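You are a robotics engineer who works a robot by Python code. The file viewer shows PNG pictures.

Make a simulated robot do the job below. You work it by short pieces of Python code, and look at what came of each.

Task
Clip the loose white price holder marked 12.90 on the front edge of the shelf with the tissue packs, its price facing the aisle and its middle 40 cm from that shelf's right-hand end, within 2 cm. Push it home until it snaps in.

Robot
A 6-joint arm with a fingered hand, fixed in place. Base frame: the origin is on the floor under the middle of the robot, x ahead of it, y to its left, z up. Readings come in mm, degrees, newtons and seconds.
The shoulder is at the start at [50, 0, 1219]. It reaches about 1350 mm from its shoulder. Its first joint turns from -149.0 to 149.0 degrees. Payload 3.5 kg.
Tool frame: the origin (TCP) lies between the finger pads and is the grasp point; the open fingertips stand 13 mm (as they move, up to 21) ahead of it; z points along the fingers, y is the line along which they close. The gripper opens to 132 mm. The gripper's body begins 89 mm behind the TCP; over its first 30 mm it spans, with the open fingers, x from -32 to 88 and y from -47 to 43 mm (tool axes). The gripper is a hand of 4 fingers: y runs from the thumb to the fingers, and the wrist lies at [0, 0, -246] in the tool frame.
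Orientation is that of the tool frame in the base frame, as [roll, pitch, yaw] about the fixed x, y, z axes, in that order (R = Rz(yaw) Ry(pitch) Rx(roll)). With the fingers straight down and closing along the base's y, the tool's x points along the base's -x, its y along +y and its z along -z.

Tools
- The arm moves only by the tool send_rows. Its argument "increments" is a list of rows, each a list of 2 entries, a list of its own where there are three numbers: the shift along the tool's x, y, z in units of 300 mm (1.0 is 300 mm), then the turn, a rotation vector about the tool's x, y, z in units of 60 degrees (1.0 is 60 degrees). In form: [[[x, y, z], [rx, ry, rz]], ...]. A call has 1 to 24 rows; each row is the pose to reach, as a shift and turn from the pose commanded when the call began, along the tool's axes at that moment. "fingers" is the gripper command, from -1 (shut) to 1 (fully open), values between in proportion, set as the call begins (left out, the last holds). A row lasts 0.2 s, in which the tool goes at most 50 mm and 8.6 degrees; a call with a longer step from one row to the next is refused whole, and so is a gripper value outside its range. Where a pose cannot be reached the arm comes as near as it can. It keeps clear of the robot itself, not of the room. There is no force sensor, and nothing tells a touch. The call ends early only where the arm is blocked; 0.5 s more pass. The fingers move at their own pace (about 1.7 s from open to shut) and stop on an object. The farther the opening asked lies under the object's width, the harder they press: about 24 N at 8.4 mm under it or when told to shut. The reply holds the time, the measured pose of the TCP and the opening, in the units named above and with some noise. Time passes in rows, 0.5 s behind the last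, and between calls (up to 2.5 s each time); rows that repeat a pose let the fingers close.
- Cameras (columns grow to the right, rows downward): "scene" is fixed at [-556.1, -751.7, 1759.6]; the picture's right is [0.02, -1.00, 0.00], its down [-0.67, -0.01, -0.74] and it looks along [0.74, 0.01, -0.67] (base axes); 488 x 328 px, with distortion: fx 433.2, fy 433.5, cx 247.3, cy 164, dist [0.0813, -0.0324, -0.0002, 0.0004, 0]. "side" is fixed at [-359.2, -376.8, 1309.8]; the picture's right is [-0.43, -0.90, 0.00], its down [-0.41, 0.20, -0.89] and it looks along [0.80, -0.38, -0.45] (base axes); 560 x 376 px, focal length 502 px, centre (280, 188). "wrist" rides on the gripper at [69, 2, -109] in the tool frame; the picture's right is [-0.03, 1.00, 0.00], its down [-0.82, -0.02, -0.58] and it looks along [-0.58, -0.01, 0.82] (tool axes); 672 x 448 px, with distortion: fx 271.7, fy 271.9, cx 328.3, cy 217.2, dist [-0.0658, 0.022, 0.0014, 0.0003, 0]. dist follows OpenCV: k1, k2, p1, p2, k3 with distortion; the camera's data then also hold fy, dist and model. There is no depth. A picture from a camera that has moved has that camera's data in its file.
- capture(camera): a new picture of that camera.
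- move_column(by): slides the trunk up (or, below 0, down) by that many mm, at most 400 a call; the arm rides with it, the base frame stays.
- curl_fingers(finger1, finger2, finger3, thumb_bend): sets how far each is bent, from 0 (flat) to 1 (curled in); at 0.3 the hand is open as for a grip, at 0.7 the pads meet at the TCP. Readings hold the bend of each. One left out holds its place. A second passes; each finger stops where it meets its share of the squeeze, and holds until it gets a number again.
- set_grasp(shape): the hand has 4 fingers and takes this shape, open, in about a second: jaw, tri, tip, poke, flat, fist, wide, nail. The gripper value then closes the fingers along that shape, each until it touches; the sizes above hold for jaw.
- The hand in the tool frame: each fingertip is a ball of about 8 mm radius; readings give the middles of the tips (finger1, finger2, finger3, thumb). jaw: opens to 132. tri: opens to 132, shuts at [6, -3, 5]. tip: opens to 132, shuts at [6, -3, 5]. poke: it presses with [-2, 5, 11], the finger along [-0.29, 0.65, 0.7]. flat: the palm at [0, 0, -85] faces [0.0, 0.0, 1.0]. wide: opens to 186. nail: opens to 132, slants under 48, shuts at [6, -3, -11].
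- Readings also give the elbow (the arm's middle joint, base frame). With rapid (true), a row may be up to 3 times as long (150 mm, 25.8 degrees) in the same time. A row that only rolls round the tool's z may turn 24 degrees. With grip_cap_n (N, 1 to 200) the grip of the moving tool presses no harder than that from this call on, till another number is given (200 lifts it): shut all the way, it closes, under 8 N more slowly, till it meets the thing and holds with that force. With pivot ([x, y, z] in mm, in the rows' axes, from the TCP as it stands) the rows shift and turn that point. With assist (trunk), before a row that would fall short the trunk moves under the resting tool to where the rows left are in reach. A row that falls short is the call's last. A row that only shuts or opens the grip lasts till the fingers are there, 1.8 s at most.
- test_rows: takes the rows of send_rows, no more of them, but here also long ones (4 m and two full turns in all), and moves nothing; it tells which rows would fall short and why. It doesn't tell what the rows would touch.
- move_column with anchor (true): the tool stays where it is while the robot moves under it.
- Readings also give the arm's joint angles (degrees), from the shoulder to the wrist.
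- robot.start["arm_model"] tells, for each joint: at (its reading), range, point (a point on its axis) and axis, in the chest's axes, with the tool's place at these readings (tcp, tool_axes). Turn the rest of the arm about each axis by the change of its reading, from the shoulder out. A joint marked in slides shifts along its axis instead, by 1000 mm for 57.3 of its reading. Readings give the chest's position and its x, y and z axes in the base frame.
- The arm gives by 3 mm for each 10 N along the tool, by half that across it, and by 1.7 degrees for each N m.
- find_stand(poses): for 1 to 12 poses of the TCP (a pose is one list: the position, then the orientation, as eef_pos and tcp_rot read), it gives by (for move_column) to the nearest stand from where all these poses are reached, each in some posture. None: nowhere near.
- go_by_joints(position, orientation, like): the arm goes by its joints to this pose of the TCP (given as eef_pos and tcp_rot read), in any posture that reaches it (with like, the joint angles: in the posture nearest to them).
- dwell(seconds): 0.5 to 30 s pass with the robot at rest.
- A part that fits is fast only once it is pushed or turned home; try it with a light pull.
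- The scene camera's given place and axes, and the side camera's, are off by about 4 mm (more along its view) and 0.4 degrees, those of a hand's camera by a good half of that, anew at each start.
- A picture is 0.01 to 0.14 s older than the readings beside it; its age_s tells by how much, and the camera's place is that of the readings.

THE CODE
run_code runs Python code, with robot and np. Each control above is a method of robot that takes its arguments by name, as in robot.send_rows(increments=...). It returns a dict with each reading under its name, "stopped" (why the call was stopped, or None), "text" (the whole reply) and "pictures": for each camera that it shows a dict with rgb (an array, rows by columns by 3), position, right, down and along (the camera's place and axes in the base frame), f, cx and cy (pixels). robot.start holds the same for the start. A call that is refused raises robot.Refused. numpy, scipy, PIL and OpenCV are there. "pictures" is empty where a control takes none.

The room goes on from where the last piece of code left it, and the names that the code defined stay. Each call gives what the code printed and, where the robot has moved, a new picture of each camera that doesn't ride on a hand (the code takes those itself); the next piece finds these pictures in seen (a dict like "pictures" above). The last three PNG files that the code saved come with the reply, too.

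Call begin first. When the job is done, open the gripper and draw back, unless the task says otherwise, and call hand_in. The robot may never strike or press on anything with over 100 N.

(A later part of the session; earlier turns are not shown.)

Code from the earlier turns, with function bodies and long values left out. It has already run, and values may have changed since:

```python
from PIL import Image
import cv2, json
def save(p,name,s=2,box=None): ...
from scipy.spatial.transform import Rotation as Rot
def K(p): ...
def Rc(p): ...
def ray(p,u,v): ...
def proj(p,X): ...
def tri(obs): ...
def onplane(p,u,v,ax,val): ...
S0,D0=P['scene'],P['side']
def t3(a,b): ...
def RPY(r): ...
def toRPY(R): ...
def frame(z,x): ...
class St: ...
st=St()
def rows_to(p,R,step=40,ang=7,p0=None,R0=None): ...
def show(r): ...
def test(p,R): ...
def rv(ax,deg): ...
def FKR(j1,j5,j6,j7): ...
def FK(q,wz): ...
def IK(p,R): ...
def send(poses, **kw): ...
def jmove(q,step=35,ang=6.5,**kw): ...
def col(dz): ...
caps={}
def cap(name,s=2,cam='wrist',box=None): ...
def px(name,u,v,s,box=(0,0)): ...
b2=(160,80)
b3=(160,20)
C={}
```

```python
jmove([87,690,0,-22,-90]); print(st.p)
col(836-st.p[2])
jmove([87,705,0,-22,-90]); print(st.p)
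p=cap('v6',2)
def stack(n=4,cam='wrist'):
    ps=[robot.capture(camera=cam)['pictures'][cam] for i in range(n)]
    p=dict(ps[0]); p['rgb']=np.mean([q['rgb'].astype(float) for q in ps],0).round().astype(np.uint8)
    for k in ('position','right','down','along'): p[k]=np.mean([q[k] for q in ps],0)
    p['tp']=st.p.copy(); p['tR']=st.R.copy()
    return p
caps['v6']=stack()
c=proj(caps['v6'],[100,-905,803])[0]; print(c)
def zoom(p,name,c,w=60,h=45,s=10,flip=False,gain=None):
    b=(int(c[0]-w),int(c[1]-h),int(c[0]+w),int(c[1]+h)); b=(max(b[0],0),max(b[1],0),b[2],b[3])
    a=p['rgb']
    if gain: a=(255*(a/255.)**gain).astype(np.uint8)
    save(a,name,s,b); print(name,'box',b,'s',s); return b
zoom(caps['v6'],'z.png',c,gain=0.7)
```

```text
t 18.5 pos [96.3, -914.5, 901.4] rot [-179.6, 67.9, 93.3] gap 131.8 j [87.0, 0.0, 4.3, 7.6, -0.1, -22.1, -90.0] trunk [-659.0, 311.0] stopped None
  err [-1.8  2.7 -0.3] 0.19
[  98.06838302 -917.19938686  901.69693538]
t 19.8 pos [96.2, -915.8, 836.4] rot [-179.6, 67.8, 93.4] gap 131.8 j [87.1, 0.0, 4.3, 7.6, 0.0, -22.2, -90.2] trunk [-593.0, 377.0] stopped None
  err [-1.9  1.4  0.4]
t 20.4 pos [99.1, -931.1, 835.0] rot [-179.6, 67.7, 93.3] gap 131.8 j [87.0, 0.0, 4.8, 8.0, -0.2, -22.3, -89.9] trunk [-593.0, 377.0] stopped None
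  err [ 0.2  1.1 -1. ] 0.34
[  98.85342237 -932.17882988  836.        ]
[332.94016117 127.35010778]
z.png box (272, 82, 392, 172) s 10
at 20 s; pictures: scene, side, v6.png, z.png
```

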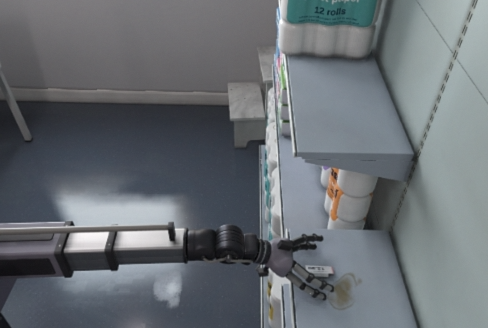

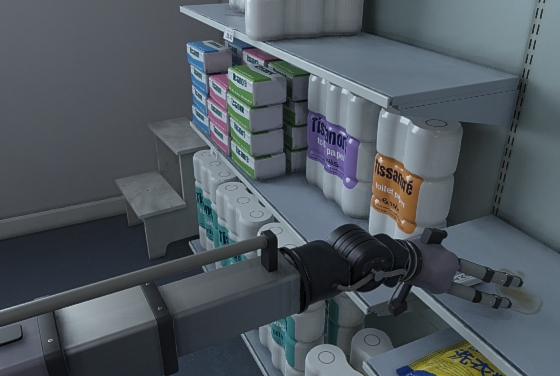

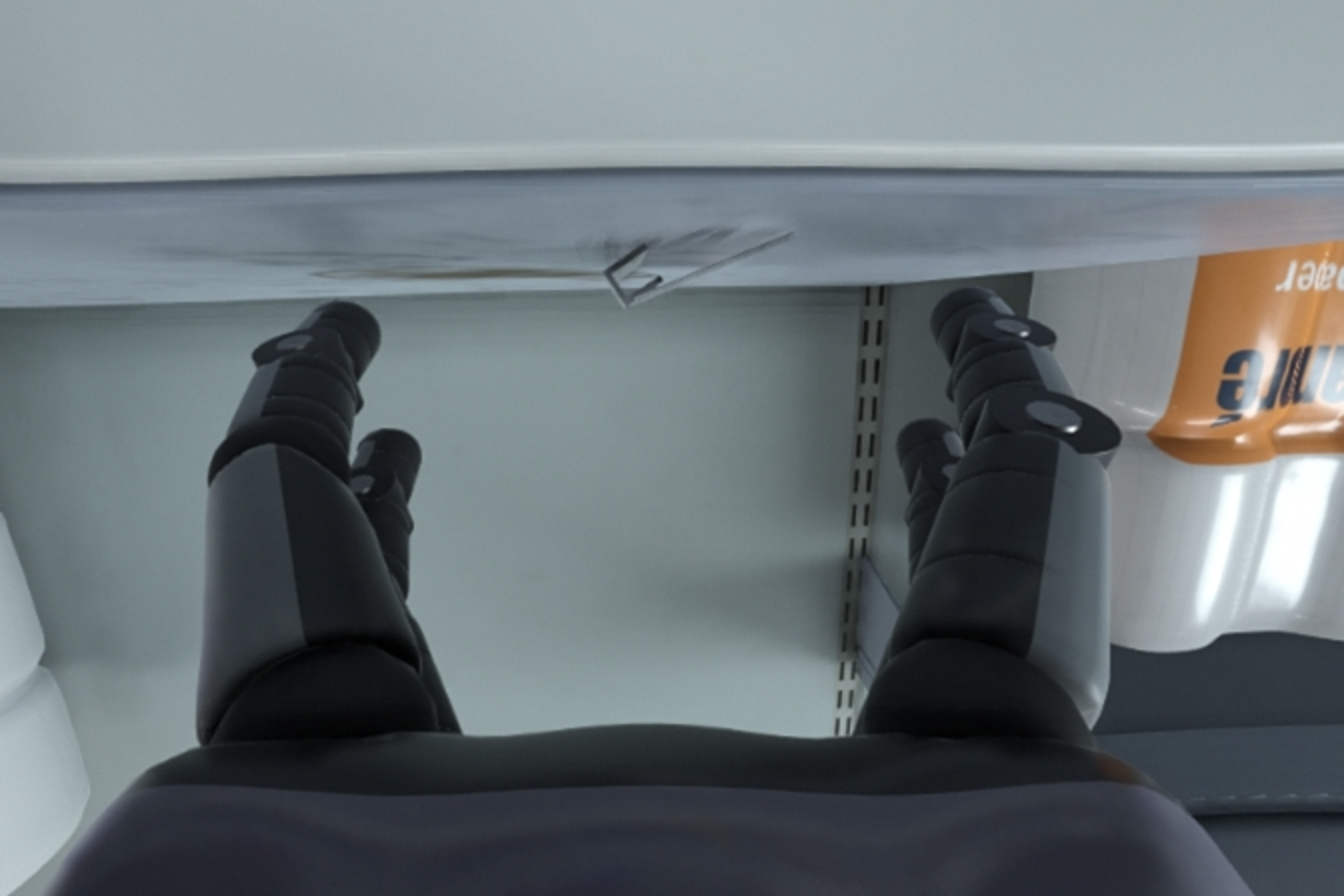

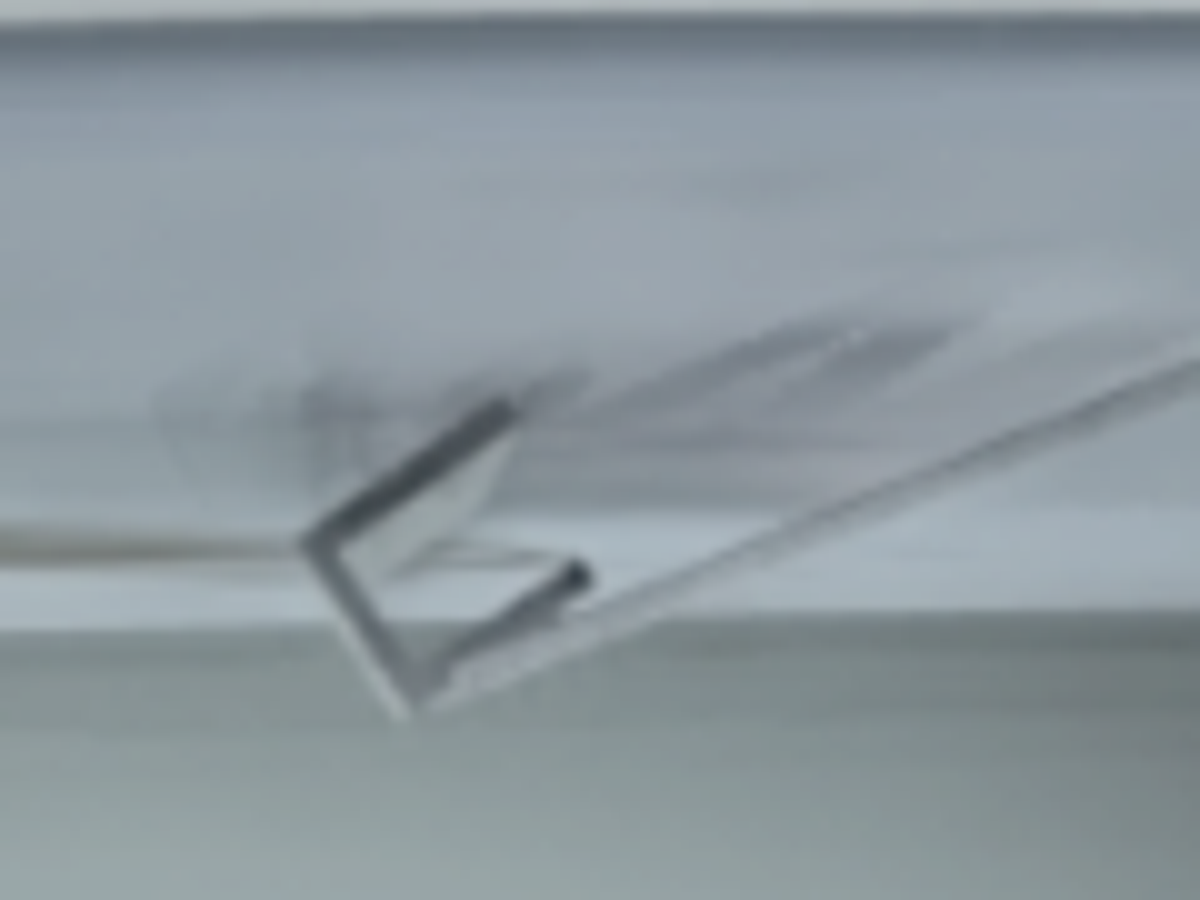

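```python
b6=(272,82)
pts={'rear tip outer':(497,395),'rear tip inner':(518,418),'rear-bridge outer':(300,540),'rear-bridge inner':(340,548),'bridge-front outer':(410,712),'bridge-front inner':(425,668),'bead':(577,577)}
for n,(u,v) in pts.items():
    print(n,onplane(*px('v6',u,v,10,b6),1,-914.5).round(1))
for n,(u,v,s,b) in {'TR':(622,308,2,(0,0)),'BR':(793,233,2,(0,0))}.items():
    print(n,onplane(*px('v6',u,v,s,b),1,-900.5).round(1))
print(caps['v6']['position'])
p=caps['v6']; a=p['rgb'][100:170,290:410]
a=cv2.resize(a,None,fx=11,fy=11,interpolation=cv2.INTER_LANCZOS4)[::-1,::-1].astype(float)
a=np.clip((a-50)*1.9,0,255).astype(np.uint8); Image.fromarray(a).save('z.png')
```

```text
rear tip outer [  96.  -914.5  799.6]
rear tip inner [  96.8 -914.5  800.5]
rear-bridge outer [  88.  -914.5  805. ]
rear-bridge inner [  89.6 -914.5  805.4]
bridge-front outer [  92.2 -914.5  811.8]
bridge-front inner [  92.8 -914.5  810.1]
bead [  99.  -914.5  806.7]
TR [  91.7 -900.5  812.3]
BR [ 122.  -900.5  799.9]
[  93.8 -802.2  812.9]
at 20 s; pictures: z.png
```

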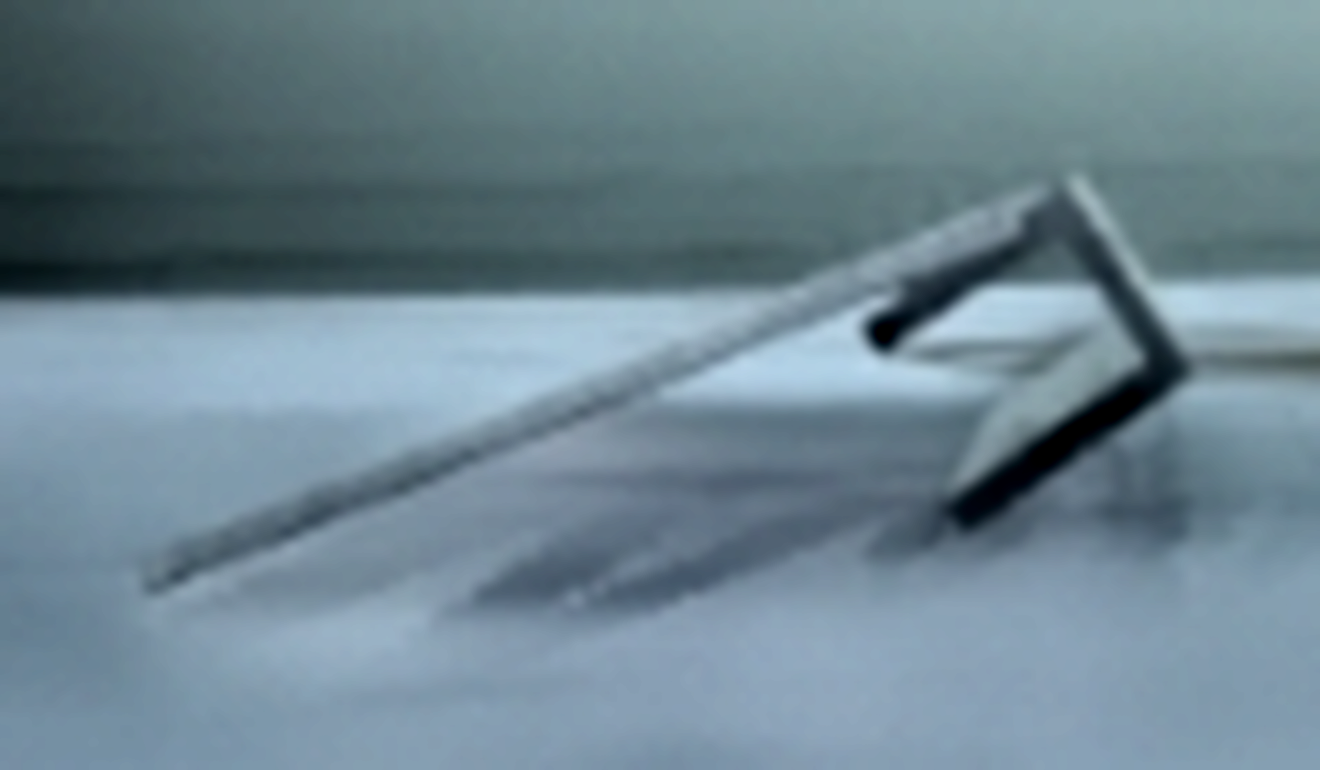

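```python
col(60)
jmove([87,540,0,-45,-90])
col(1078-st.wz)
```

```text
t 21.4 pos [98.7, -928.1, 896.9] rot [-179.5, 68.0, 93.5] gap 131.8 j [87.0, 0.0, 4.8, 8.0, -0.1, -22.0, -90.1] trunk [-653.0, 317.0] stopped None
  err [-0.2  4.1  0.9]
t 23.4 pos [85.2, -708.5, 814.4] rot [-179.6, 45.1, 93.2] gap 131.8 j [87.1, 0.0, 0.1, 3.1, -0.1, -44.9, -90.1] trunk [-653.0, 317.0] stopped None
  err [-2.2  4.8  0.3] 0.31
t 25.0 pos [85.2, -709.7, 902.9] rot [-179.7, 45.1, 93.2] gap 131.8 j [87.1, 0.0, 0.2, 3.0, -0.1, -45.0, -90.2] trunk [-743.0, 227.0] stopped None
  err [-2.2  3.6 -0.9]
at 25 s; pictures: scene, side
```

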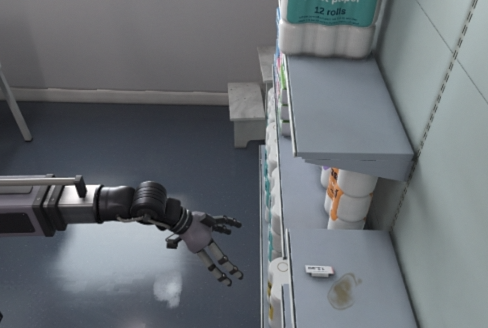

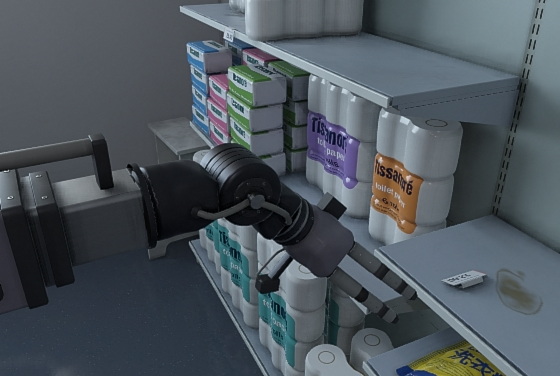

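```python
CAM=np.array([69,2,-109.])
R=frame([np.cos(np.radians(10)),-np.sin(np.radians(10)),0],[0,-1,0])
p=np.array([150,-850,1078])-R@CAM
wz,s=IK(p,R); print(p,wz,s)
q=s[0][0].copy(); q0=q.copy(); q0[1]=600
jmove([87,560,30,-80,90])
jmove(q0)
q0[1]=q[1]-40
jmove(q0)
cap('r1')
```

```text
[ 269.32576934 -800.97591641 1080.        ] 1080.0 [(array([ 91.76, 758.55,  90.  , -81.76,  90.  ]), np.True_), (array([ 91.76, 758.55, -90.  ,  81.76, -90.  ]), np.True_)]
t 32.3 pos [201.8, -592.6, 867.2] rot [-149.7, -8.7, -92.2] gap 131.8 j [87.1, 0.0, 0.9, 3.5, 29.9, -80.0, 90.1] trunk [-743.0, 227.0] stopped None
  err [-0.9  3.  -0.7] 0.2
t 34.7 pos [272.1, -638.5, 1078.6] rot [-90.2, 0.3, -100.1] gap 131.8 j [92.0, 0.0, 2.1, 4.5, 89.8, -81.9, 90.3] trunk [-743.0, 227.0] stopped None
  err [-2.1  4.   0.6] 0.37
t 36.6 pos [269.5, -759.0, 1076.5] rot [-90.3, 0.3, -100.1] gap 131.8 j [91.8, 0.0, 5.6, 7.9, 89.7, -81.7, 90.3] trunk [-743.0, 227.0] stopped None
  err [-1.1  2.  -1.5] 0.44
at 37 s; pictures: scene, side, r1.png
```

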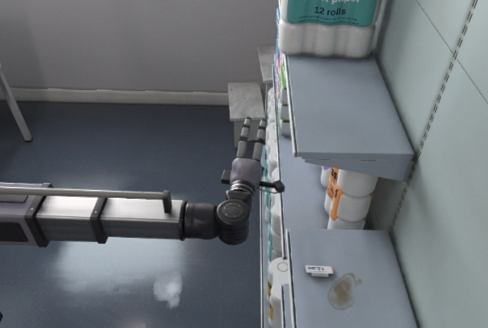

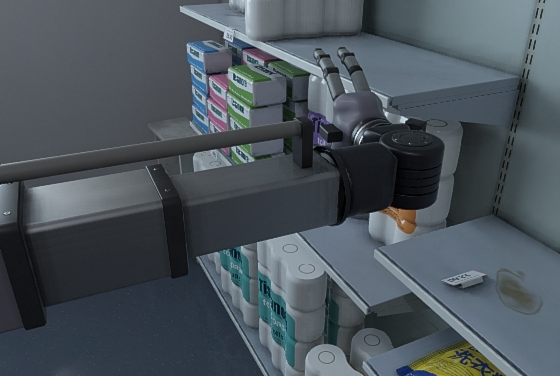

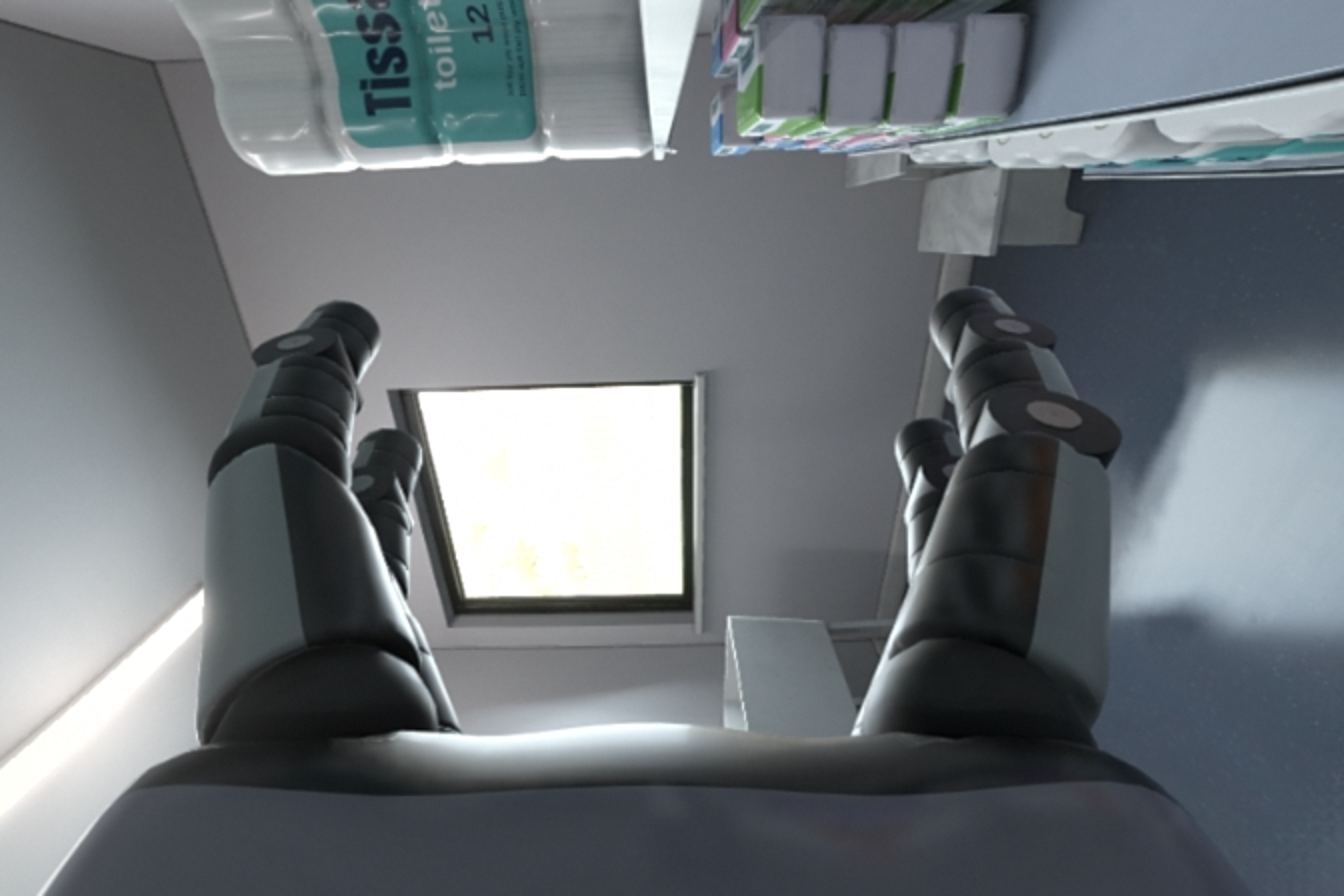

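```python
def lmove(d,step=25,**kw):
    p=st.p+np.array([d[0],d[1],0.]); n=int(max(1,np.ceil(np.hypot(d[0],d[1])/step)))
    wz,s=IK(p,st.R); q=min(s,key=lambda a:np.abs(a[0]-st.q)[2:].sum()); assert q[1],q
    r=send([(st.p+(p-st.p)*i/n,st.R) for i in range(1,n+1)],**kw); st.q=q[0]; return r
lmove([15,-42])
caps['r2']=p=stack(); print(p['position'])
save(p,'r2.png',2)
c=proj(p,[243,-852,1070])[0]; zoom(p,'z.png',c,w=70,h=60,s=8)
```

```text
t 37.4 pos [284.6, -799.7, 1078.6] rot [-90.2, 0.3, -100.0] gap 131.8 j [90.6, 0.0, 6.8, 9.1, 89.8, -80.5, 90.3] trunk [-743.0, 227.0] stopped None
  err [-1.   3.3  0.6] 0.36
[ 166.4 -849.3 1075.8]
z.png box (281, 19, 421, 139) s 8
at 37 s; pictures: scene, side, r2.png, z.png
```

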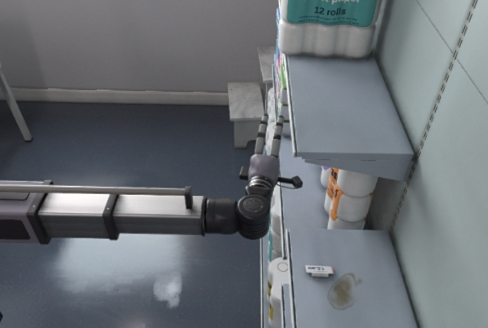

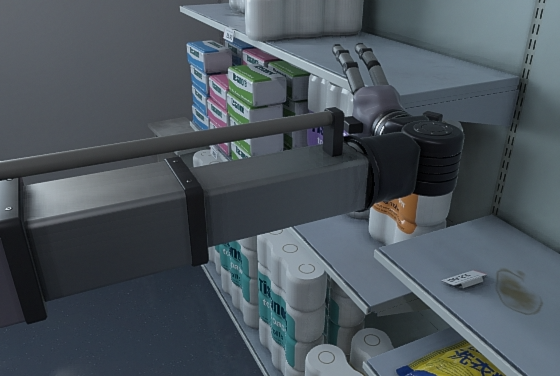

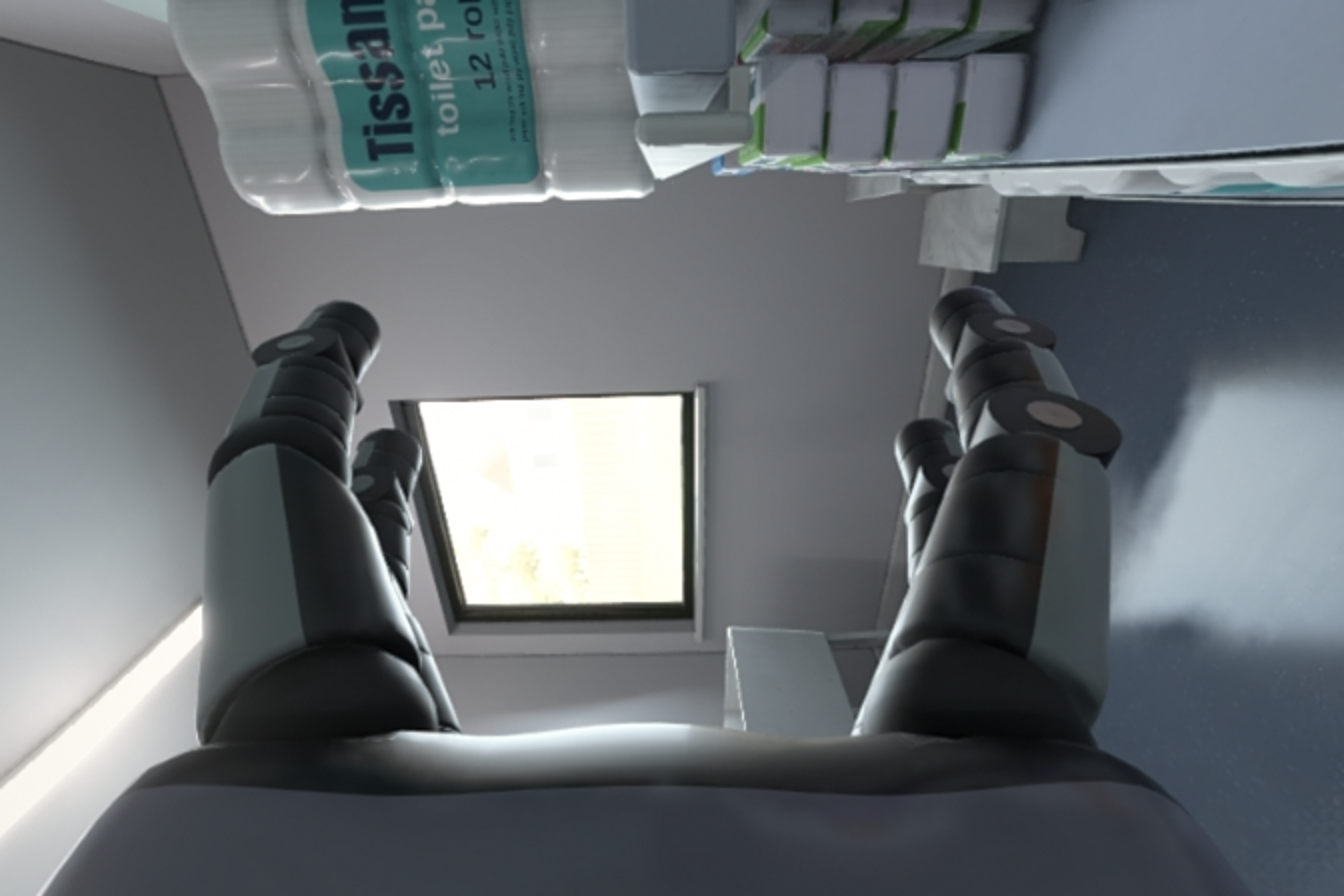

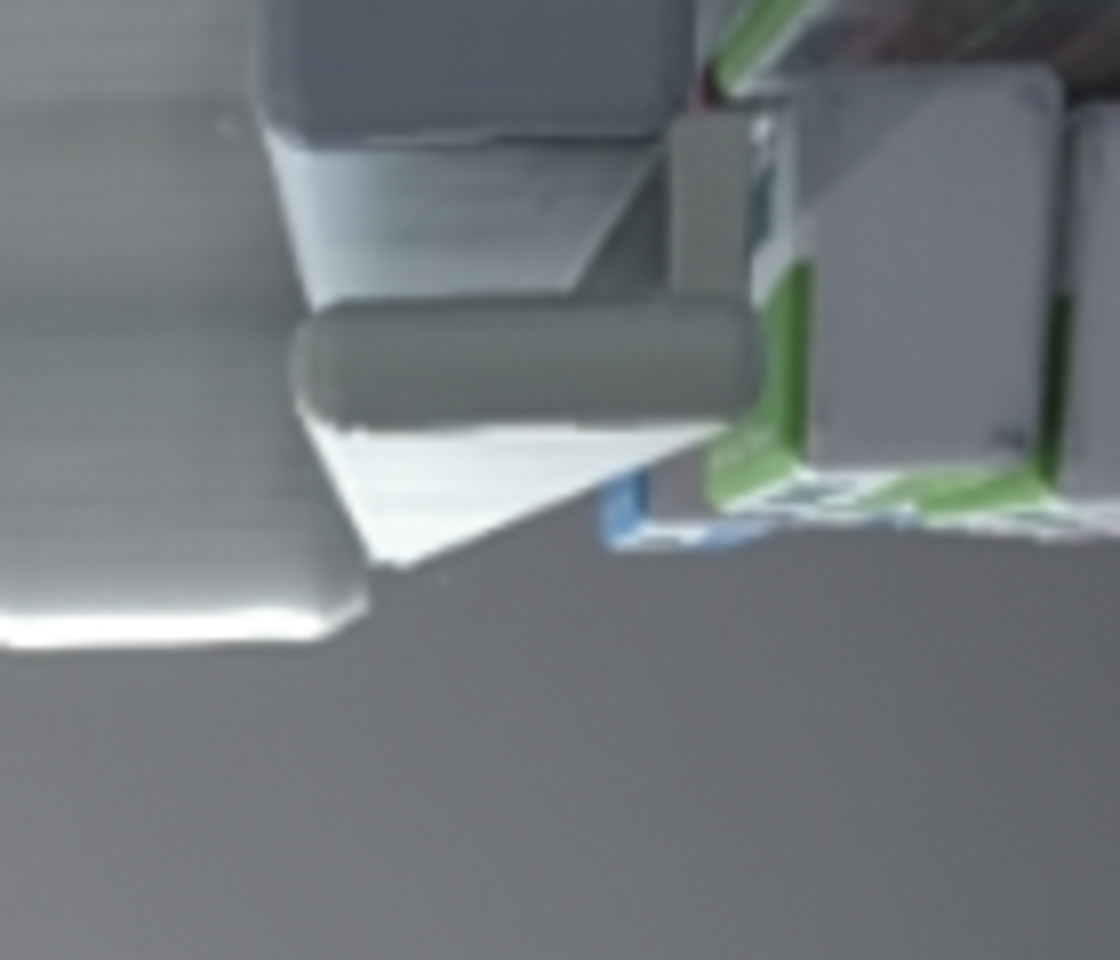

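```python
br=(281,19)
pts={'rail top':(293,365),'rail bottom':(768,360),'rail front':(520,425),'rail back':(520,297),'shelf front':(480,140),'shelf top':(258,60),'groove bottom':(672,220),'shelf bottom':(695,40)}
for n,(u,v) in pts.items(): print(n,onplane(*px('r2',u,v,8,br),0,243).round(1))
col(20)
caps['r3']=p=stack(); print(p['position'])
c=proj(p,[243,-857,1066])[0]; zoom(p,'z.png',c,w=70,h=60,s=8)
```

```text
rail top [ 243.  -855.7 1078.5]
rail bottom [ 243.  -855.4 1063.7]
rail front [ 243.  -853.8 1071.5]
rail back [ 243.  -857.4 1071.4]
shelf front [ 243.  -861.7 1072.6]
shelf top [ 243.  -864.  1079.2]
groove bottom [ 243.  -859.4 1066.8]
shelf bottom [ 243.  -864.1 1066.2]
t 38.3 pos [285.4, -799.3, 1097.8] rot [-90.1, 0.3, -100.2] gap 131.8 j [90.6, 0.0, 6.8, 9.0, 89.9, -80.5, 90.3] trunk [-763.0, 207.0] stopped None
  err [-0.2  3.7 -0.2]
[ 165.2 -849.  1094.7]
z.png box (372, 0, 512, 115) s 8
at 38 s; pictures: scene, side, z.png
```

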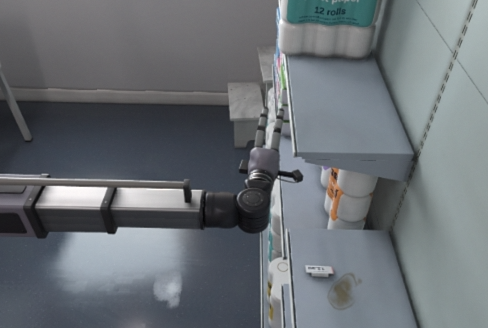

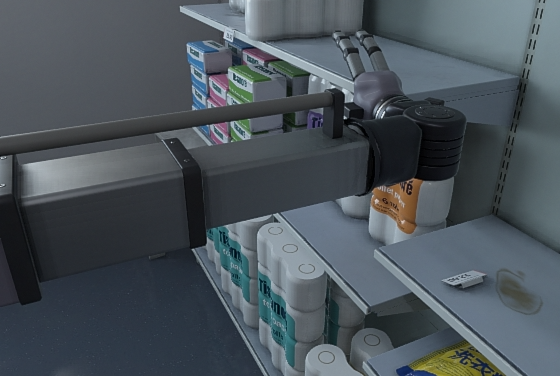

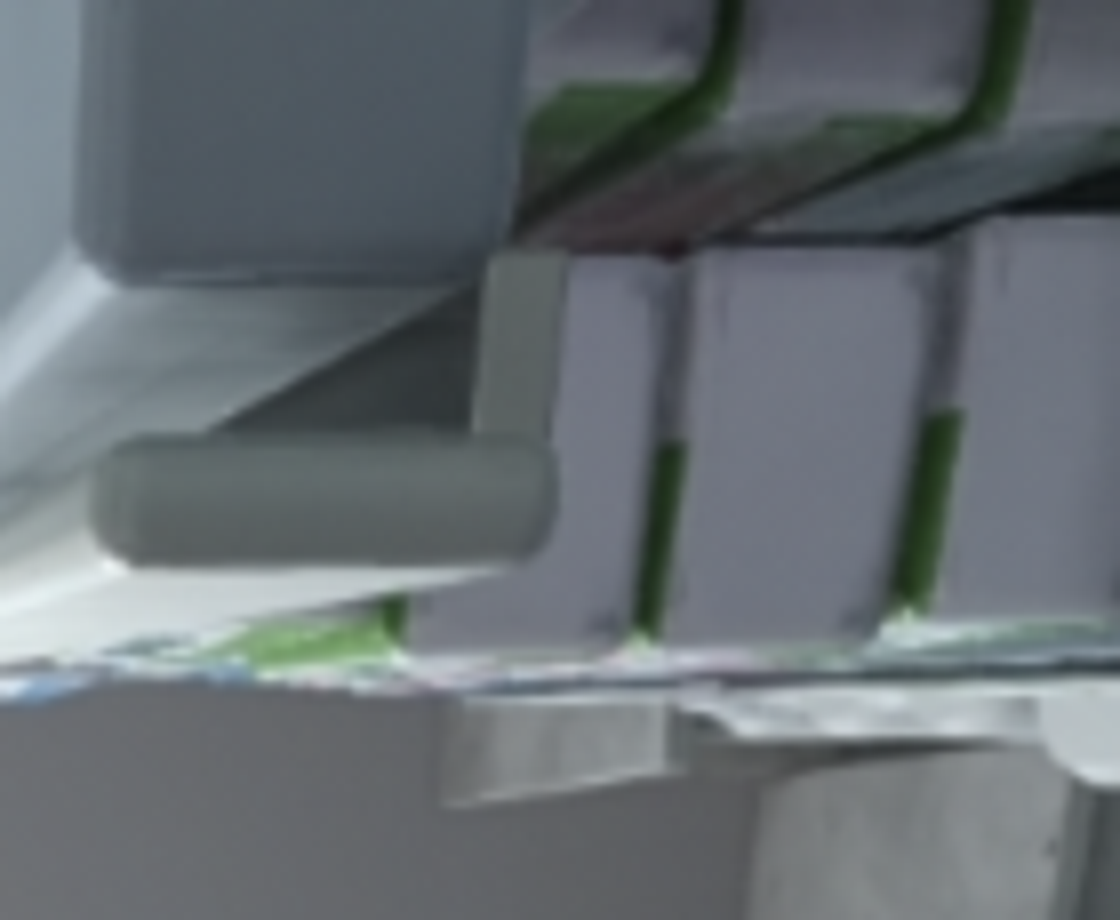

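```python
lmove([-15,200],step=35)
col(190)
jmove([100,545,0,-90,30])
ims=[]
def both(name):
    w=robot.capture(camera='wrist')['pictures']['wrist']; s=robot.capture(camera='side')['pictures']['side']
    c=proj(s,st.p)[0].astype(int)
    a=cv2.resize(w['rgb'][90:330,190:470],None,fx=2.5,fy=2.5,interpolation=cv2.INTER_CUBIC)
    b=np.pad(s['rgb'],((100,100),(100,100),(0,0)))[c[1]+100-100:c[1]+100+50,c[0]+100-85:c[0]+100+85]
    b=cv2.resize(b,None,fx=4,fy=4,interpolation=cv2.INTER_CUBIC)
    im=np.hstack([a,b]); im=(255*(im/255.)**0.55).astype(np.uint8); Image.fromarray(im).save(name)
def hold(n=1,**kw):
    r=robot.send_rows(increments=[[[0,0,0],[0,0,0]]]*n,**kw); st.last=r; print('gap',r['finger_gap'],'bend',r['bend'],'tips',r['fingertips'],r['stopped']); return r
def fg(mm): return 2*mm/132-1
hold(1,fingers=fg(34)); both('a.png')
robot.set_grasp(shape='tip'); hold(1,fingers=fg(70)); both('b.png')
robot.set_grasp(shape='nail'); hold(1,fingers=fg(34)); both('c.png')
```

```text
t 39.9 pos [269.4, -600.7, 1097.8] rot [-90.1, 0.3, -100.3] gap 131.8 j [92.3, 0.0, 1.1, 3.3, 89.9, -82.1, 90.3] trunk [-763.0, 207.0] stopped None
  err [-1.2  2.3 -0.2] 0.44
t 42.5 pos [271.0, -600.0, 1285.9] rot [-90.0, 0.0, -100.1] gap 131.8 j [92.3, 0.0, 1.2, 3.3, 90.0, -82.2, 90.1] trunk [-953.0, 17.0] stopped None
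  err [ 0.4  3.  -2.1]
t 47.0 pos [-44.8, -533.1, 1041.8] rot [-180.0, 0.1, -40.0] gap 131.8 j [100.0, 0.0, 0.8, 2.7, -0.2, -90.1, 29.9] trunk [-953.0, 17.0] stopped None
  err [-0.2  3.6  0.2] 0.1
gap 33.4 bend [0.6, 0.6, 0.6, 0.6] tips [[18.0, 23.9, 4.5], [-18.0, 23.9, 5.0], [-17.8, -24.0, 5.2], [18.2, -24.9, 4.6]] None
gap 70.0 bend [0.49, 0.49, 0.49, 0.49] tips [[17.7, 42.9, 5.1], [-18.5, 43.1, 4.3], [-17.6, -42.5, 4.8], [19.0, -42.7, 4.6]] None
gap 32.6 bend [0.65, 0.65, 0.65, 0.49] tips [[17.5, 25.4, -11.5], [-17.8, 25.2, -10.1], [-18.4, -24.1, -11.8], [17.8, -25.2, -10.5]] None
at 56 s; pictures: scene, side, a.png, b.png, c.png
```

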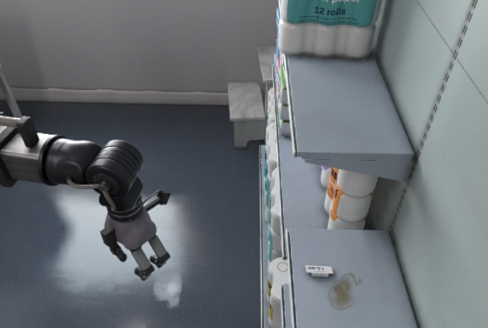

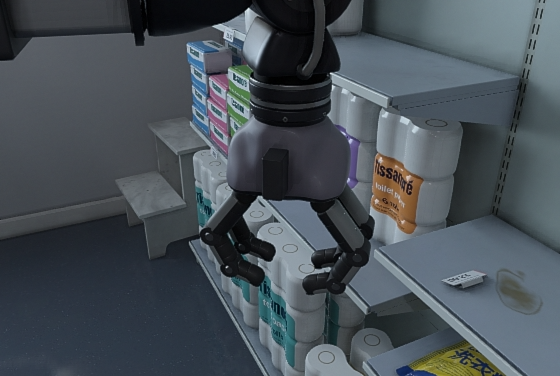

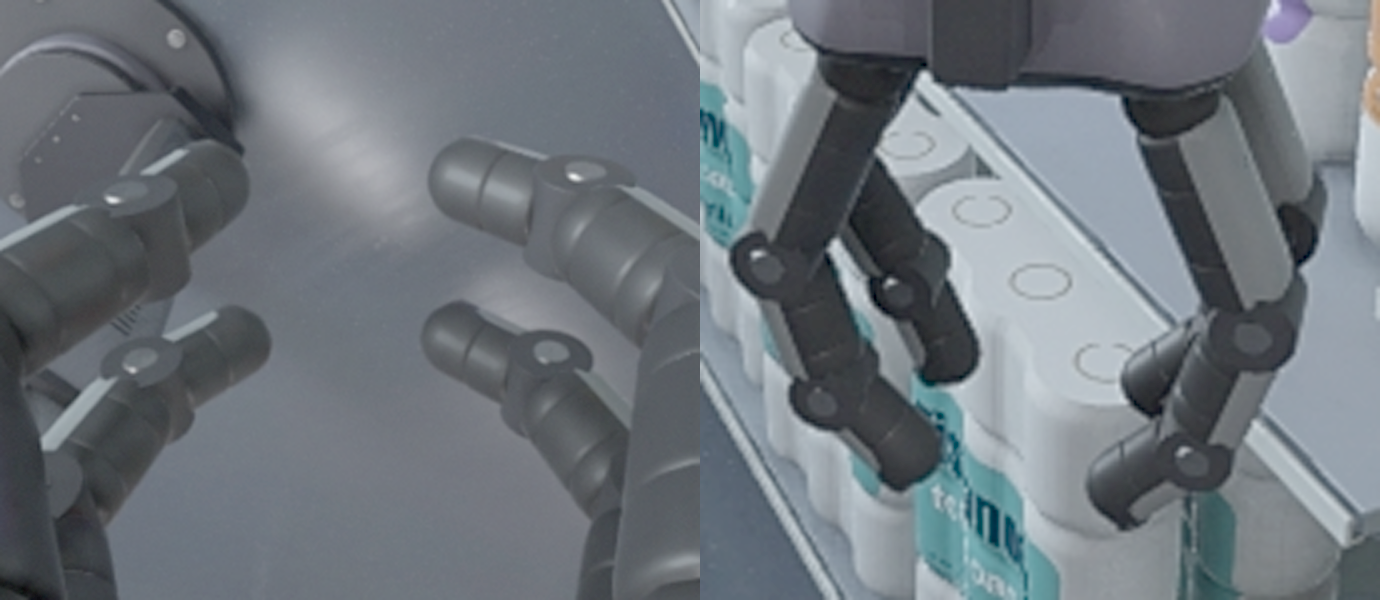

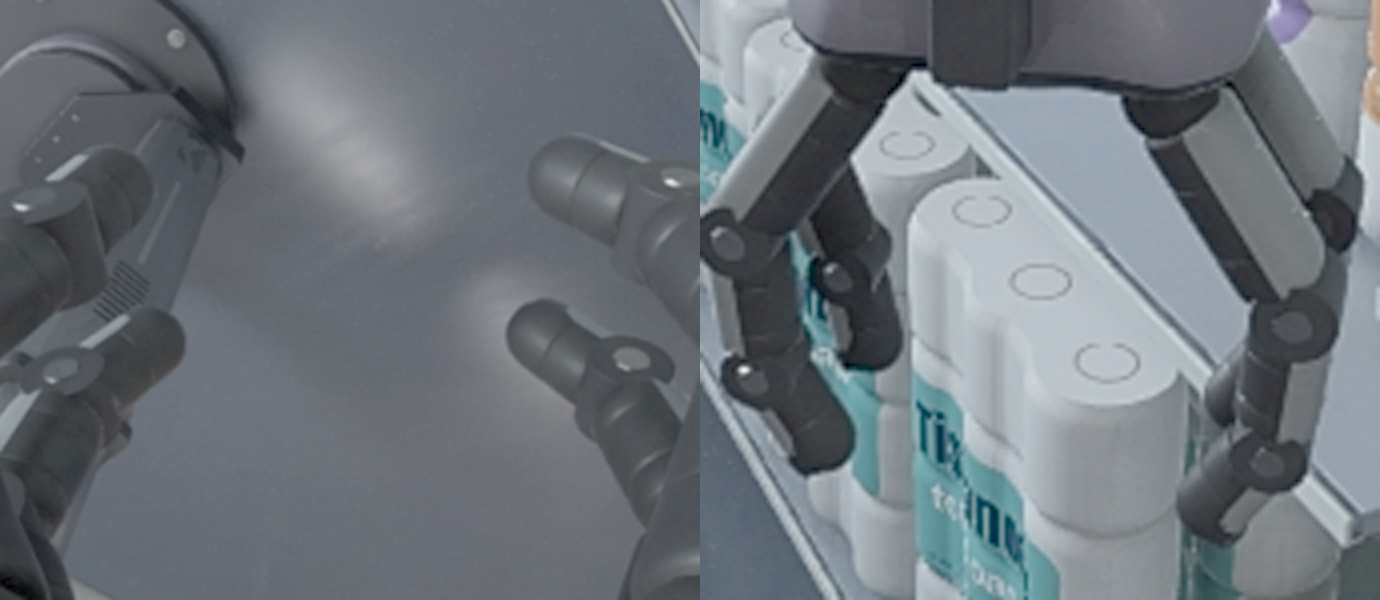

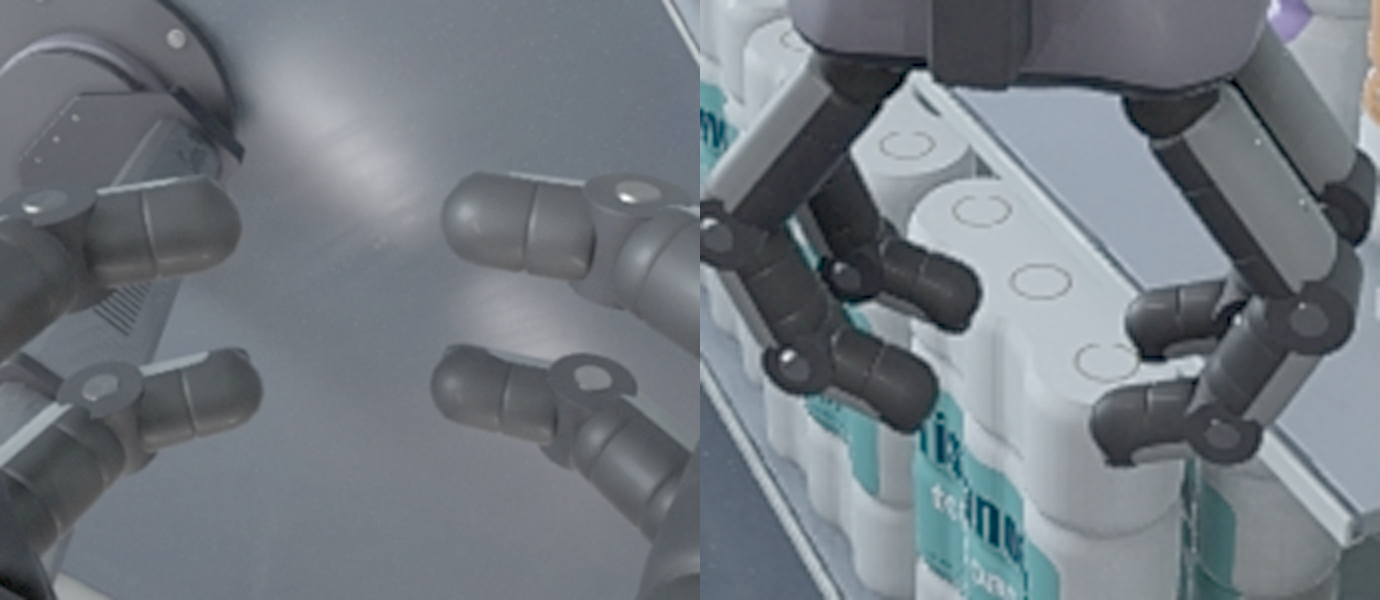

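```python
print('tissue rail right end',tri([px('v1',815,372,2),px('v2',868,76,3,b2)]), tri([px('v1',815,372,2),px('v2',868,76,3,b2),(D0,1103/3-.33,922/3-.33)]))
hold(1,fingers=fg(46))
Rg=frame([0,0,-1],[np.cos(np.radians(88.5)),np.sin(np.radians(88.5)),0])
wz,s=IK([104.3,-935.8,880],Rg); print(wz,s)
q=s[0][0].copy(); q0=q.copy(); q0[1]=720
jmove(q0); col(wz-st.wz); jmove(q)
col(835-st.p[2])
def overlay(p,name,box,s,pts=None,gain=0.7):
    a=(255*(p['rgb']/255.)**gain).astype(np.uint8)[box[1]:box[3],box[0]:box[2]]
    a=cv2.resize(a,None,fx=s,fy=s,interpolation=cv2.INTER_CUBIC)
    if pts is not None:
        for u,v in proj(p,pts): cv2.circle(a,(int((u-box[0]+.5)*s-.5),int((v-box[1]+.5)*s-.5)),2,(255,0,0),-1)
    Image.fromarray(a).save(name)
caps['g1']=p=stack()
overlay(p,'g1.png',(210,90,450,300),5,np.array([C[k][0] for k in C]))
```

```text
tissue rail right end (array([ 252.5, -863.1,  644.2]), [0.9, 0.9]) (array([ 245.4, -853.8,  667.8]), [2.4, 5.9, 4.8])
gap 47.5 bend [0.6, 0.6, 0.6, 0.42] tips [[17.9, 30.9, -10.8], [-18.6, 30.5, -11.0], [-18.5, -31.0, -11.4], [18.4, -31.6, -10.6]] None
1126.4 [(array([ 86.68, 937.37,   0.  , -90.  , -85.18]), np.True_), (array([  86.68,  937.37, -180.  ,   90.  ,   94.82]), np.False_)]
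t 61.3 pos [90.2, -717.0, 1042.3] rot [-180.0, -0.3, 88.7] gap 47.5 j [86.8, 0.0, 6.0, 7.7, 0.0, -90.3, -85.5] trunk [-953.0, 17.0] stopped None
  err [-1.5  1.8  0.7] 0.36
t 63.6 pos [89.4, -716.2, 881.5] rot [-179.9, -0.3, 88.5] gap 47.5 j [86.8, 0.0, 6.0, 7.7, 0.0, -90.3, -85.4] trunk [-791.0, 179.0] stopped None
  err [-2.3  2.6  1.5]
t 65.4 pos [101.1, -932.3, 880.1] rot [-179.9, -0.4, 88.6] gap 47.5 j [86.8, 0.0, 12.2, 13.9, 0.0, -90.4, -85.3] trunk [-791.0, 179.0] stopped None
  err [-3.2  3.5  0.1] 0.42
t 66.5 pos [102.4, -932.0, 836.3] rot [-180.0, -0.4, 88.6] gap 47.5 j [86.8, 0.0, 12.2, 13.8, 0.0, -90.3, -85.3] trunk [-746.0, 224.0] stopped None
  err [-1.9  3.8  1.3]
at 66 s; pictures: scene, side, g1.png
```

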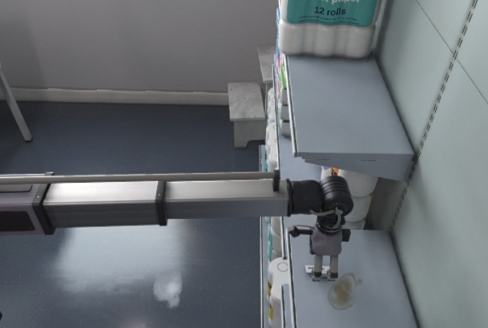

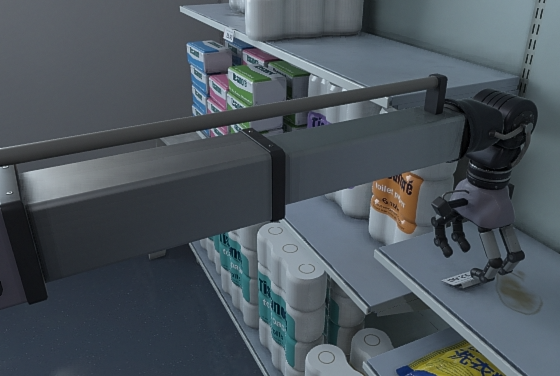

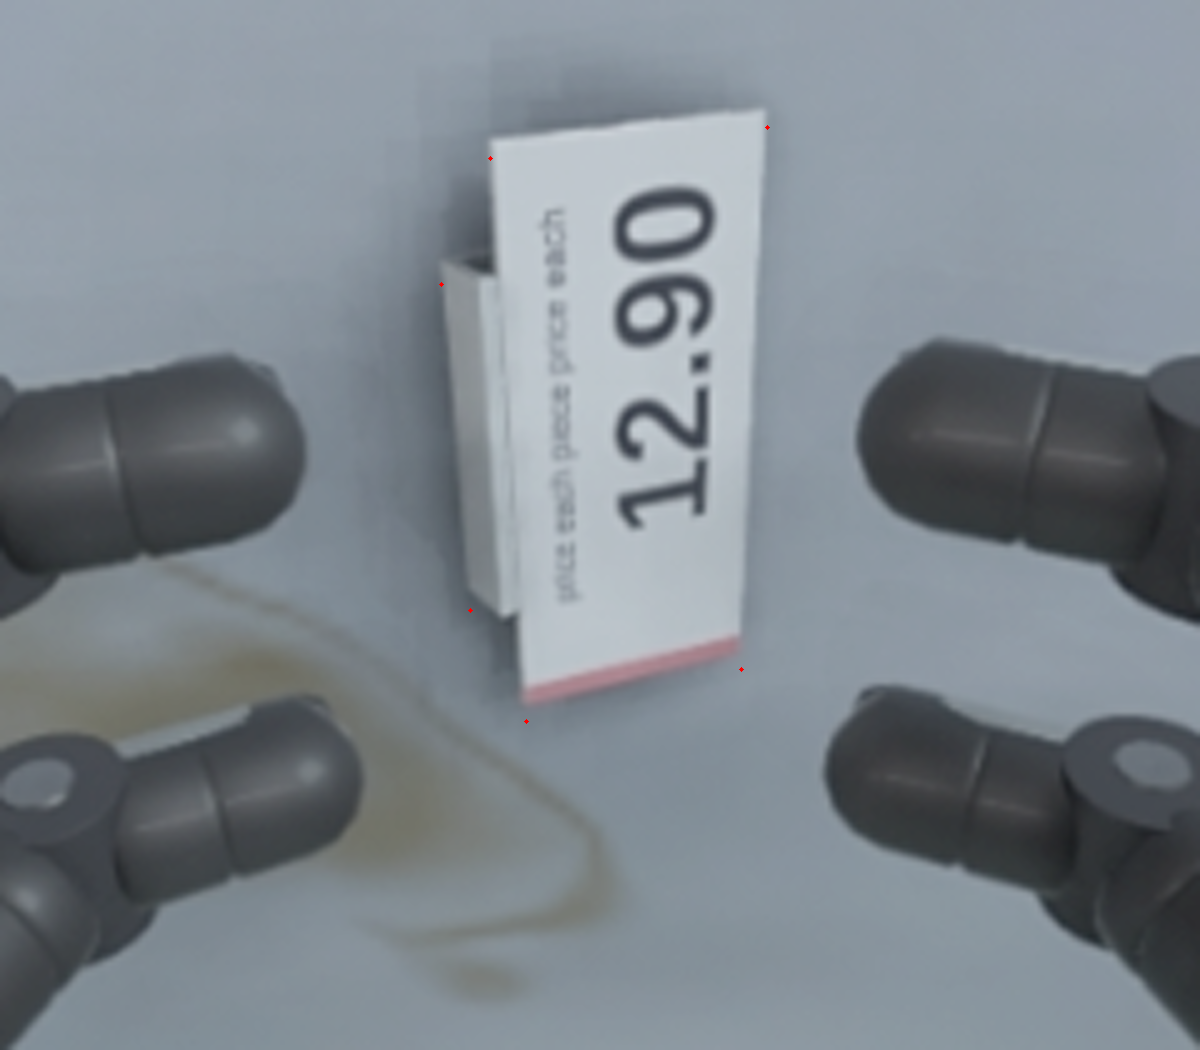

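```python
bg=(210,90)
obs={'TR':[px('v2',470,346,3,b2),px('v3',448,170,3,b3),px('g1',490,139,5,bg),px('v6',622,308,2),px('v5',617,236,2)],
'BR':[px('v2',575,333,3,b2),px('v3',580,173,3,b3),px('g1',767,108,5,bg),px('v6',793,233,2),px('v5',731,197,2)],
'BL':[px('v2',551,522,3,b2),px('v3',551,465,3,b3),px('g1',740,652,5,bg)],
'TL':[px('v2',462,541,3,b2),px('v3',441,476,3,b3),px('g1',524,705,5,bg),px('v5',619,305,2)],
'clipR':[px('v2',446,383,3,b2),px('v3',418,235,3,b3),px('g1',443,261,5,bg),px('v6',300,540,10,b6)],
'clipL':[px('v2',444,497,3,b2),px('v3',417,414,3,b3),px('g1',470,590,5,bg)]}
for k in obs: C[k]=tri(obs[k]); print(k,C[k])
def readings(n=5):
    rs=[robot.dwell(seconds=0.5) for i in range(n)]
    pos=np.mean([r['eef_pos'] for r in rs],0); R=Rot.from_matrix([RPY(r['tcp_rot']) for r in rs]).mean().as_matrix(); tips=np.mean([r['fingertips'] for r in rs],0)
    return pos,R,tips
pos,Rm,tips=readings(); print(pos,toRPY(Rm),tips)
# camera in tool frame from the stated data
r=robot.capture(camera='wrist'); print(r.keys())
CT=dict(r['pictures']['wrist']); Rr=Rc(caps['g1'])
print('cam in tool',Rm.T@(caps['g1']['position']-pos),(Rm.T@Rr).T.round(4))
print([np.round(robot.capture(camera='wrist')['pictures']['wrist']['position'],1) for i in range(3)])
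```

```text
TR (array([  93.6, -898.7,  811.4]), [0.2, 1.6, 1.3, 2.0, 0.8])
BR (array([ 122. , -900.1,  800.1]), [0.5, 0.9, 1.3, 0.2, 0.2])
BL (array([ 120.4, -971.7,  796.6]), [1.0, 0.8, 1.5])
TL (array([  92.2, -968.3,  810.7]), [0.6, 1.2, 1.5, 0.3])
clipR (array([  87.7, -913.2,  805.3]), [1.2, 0.6, 1.6, 0.5])
clipL (array([  86.3, -954.9,  804.8]), [1.0, 0.8, 1.6])
[ 102.4 -932.1  836.2] [180.   -0.4  88.6] [[ 17.9  30.9 -10.8]
 [-18.6  30.5 -11. ]
 [-18.5 -31.  -11.4]
 [ 18.4 -31.6 -10.6]]
dict_keys(['stopped', 'text', 'taken', 'pictures'])
cam in tool [  69.41594136    1.82290779 -107.31800451] [[-0.0256  0.9997 -0.001 ]
 [-0.8148 -0.0214 -0.5793]
 [-0.5792 -0.014   0.8151]]
[array([ 105.8, -863.5,  944. ]), array([ 105.8, -863.5,  944. ]), array([ 105.8, -863.5,  944. ])]
at 69 s; pictures: scene, side
```

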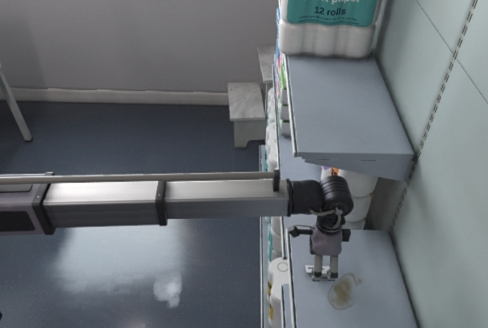

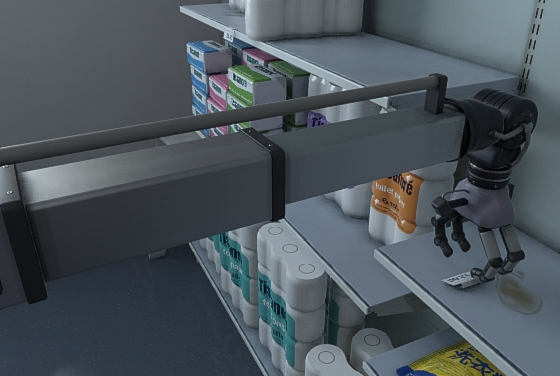

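```python
# camera described in the tool frame
CT=dict(caps['g1']); M=(Rm.T@Rr).T
CT.update(position=np.array([69,2,-108.5]),right=M[0],down=M[1],along=M[2])
def ballsil(c,X,r=8,n=40):
    d=X-c['position'];D=np.linalg.norm(d);d/=D;a=np.cross(d,[0,1,0]);a/=np.linalg.norm(a);b=np.cross(d,a)
    s=r/D;co=np.sqrt(1-s*s); t=np.linspace(0,2*np.pi,n,endpoint=False)
    return X-d*r*s+r*co*(np.outer(np.cos(t),a)+np.outer(np.sin(t),b))
nom=np.array([[18,31,-11],[-18,31,-11],[-18,-31,-11],[18,-31,-11.]])
overlay(CT,'a.png',(210,140,450,280),6,np.vstack([ballsil(CT,X) for X in nom]))
```

```text
at 69 s; pictures: a.png
```

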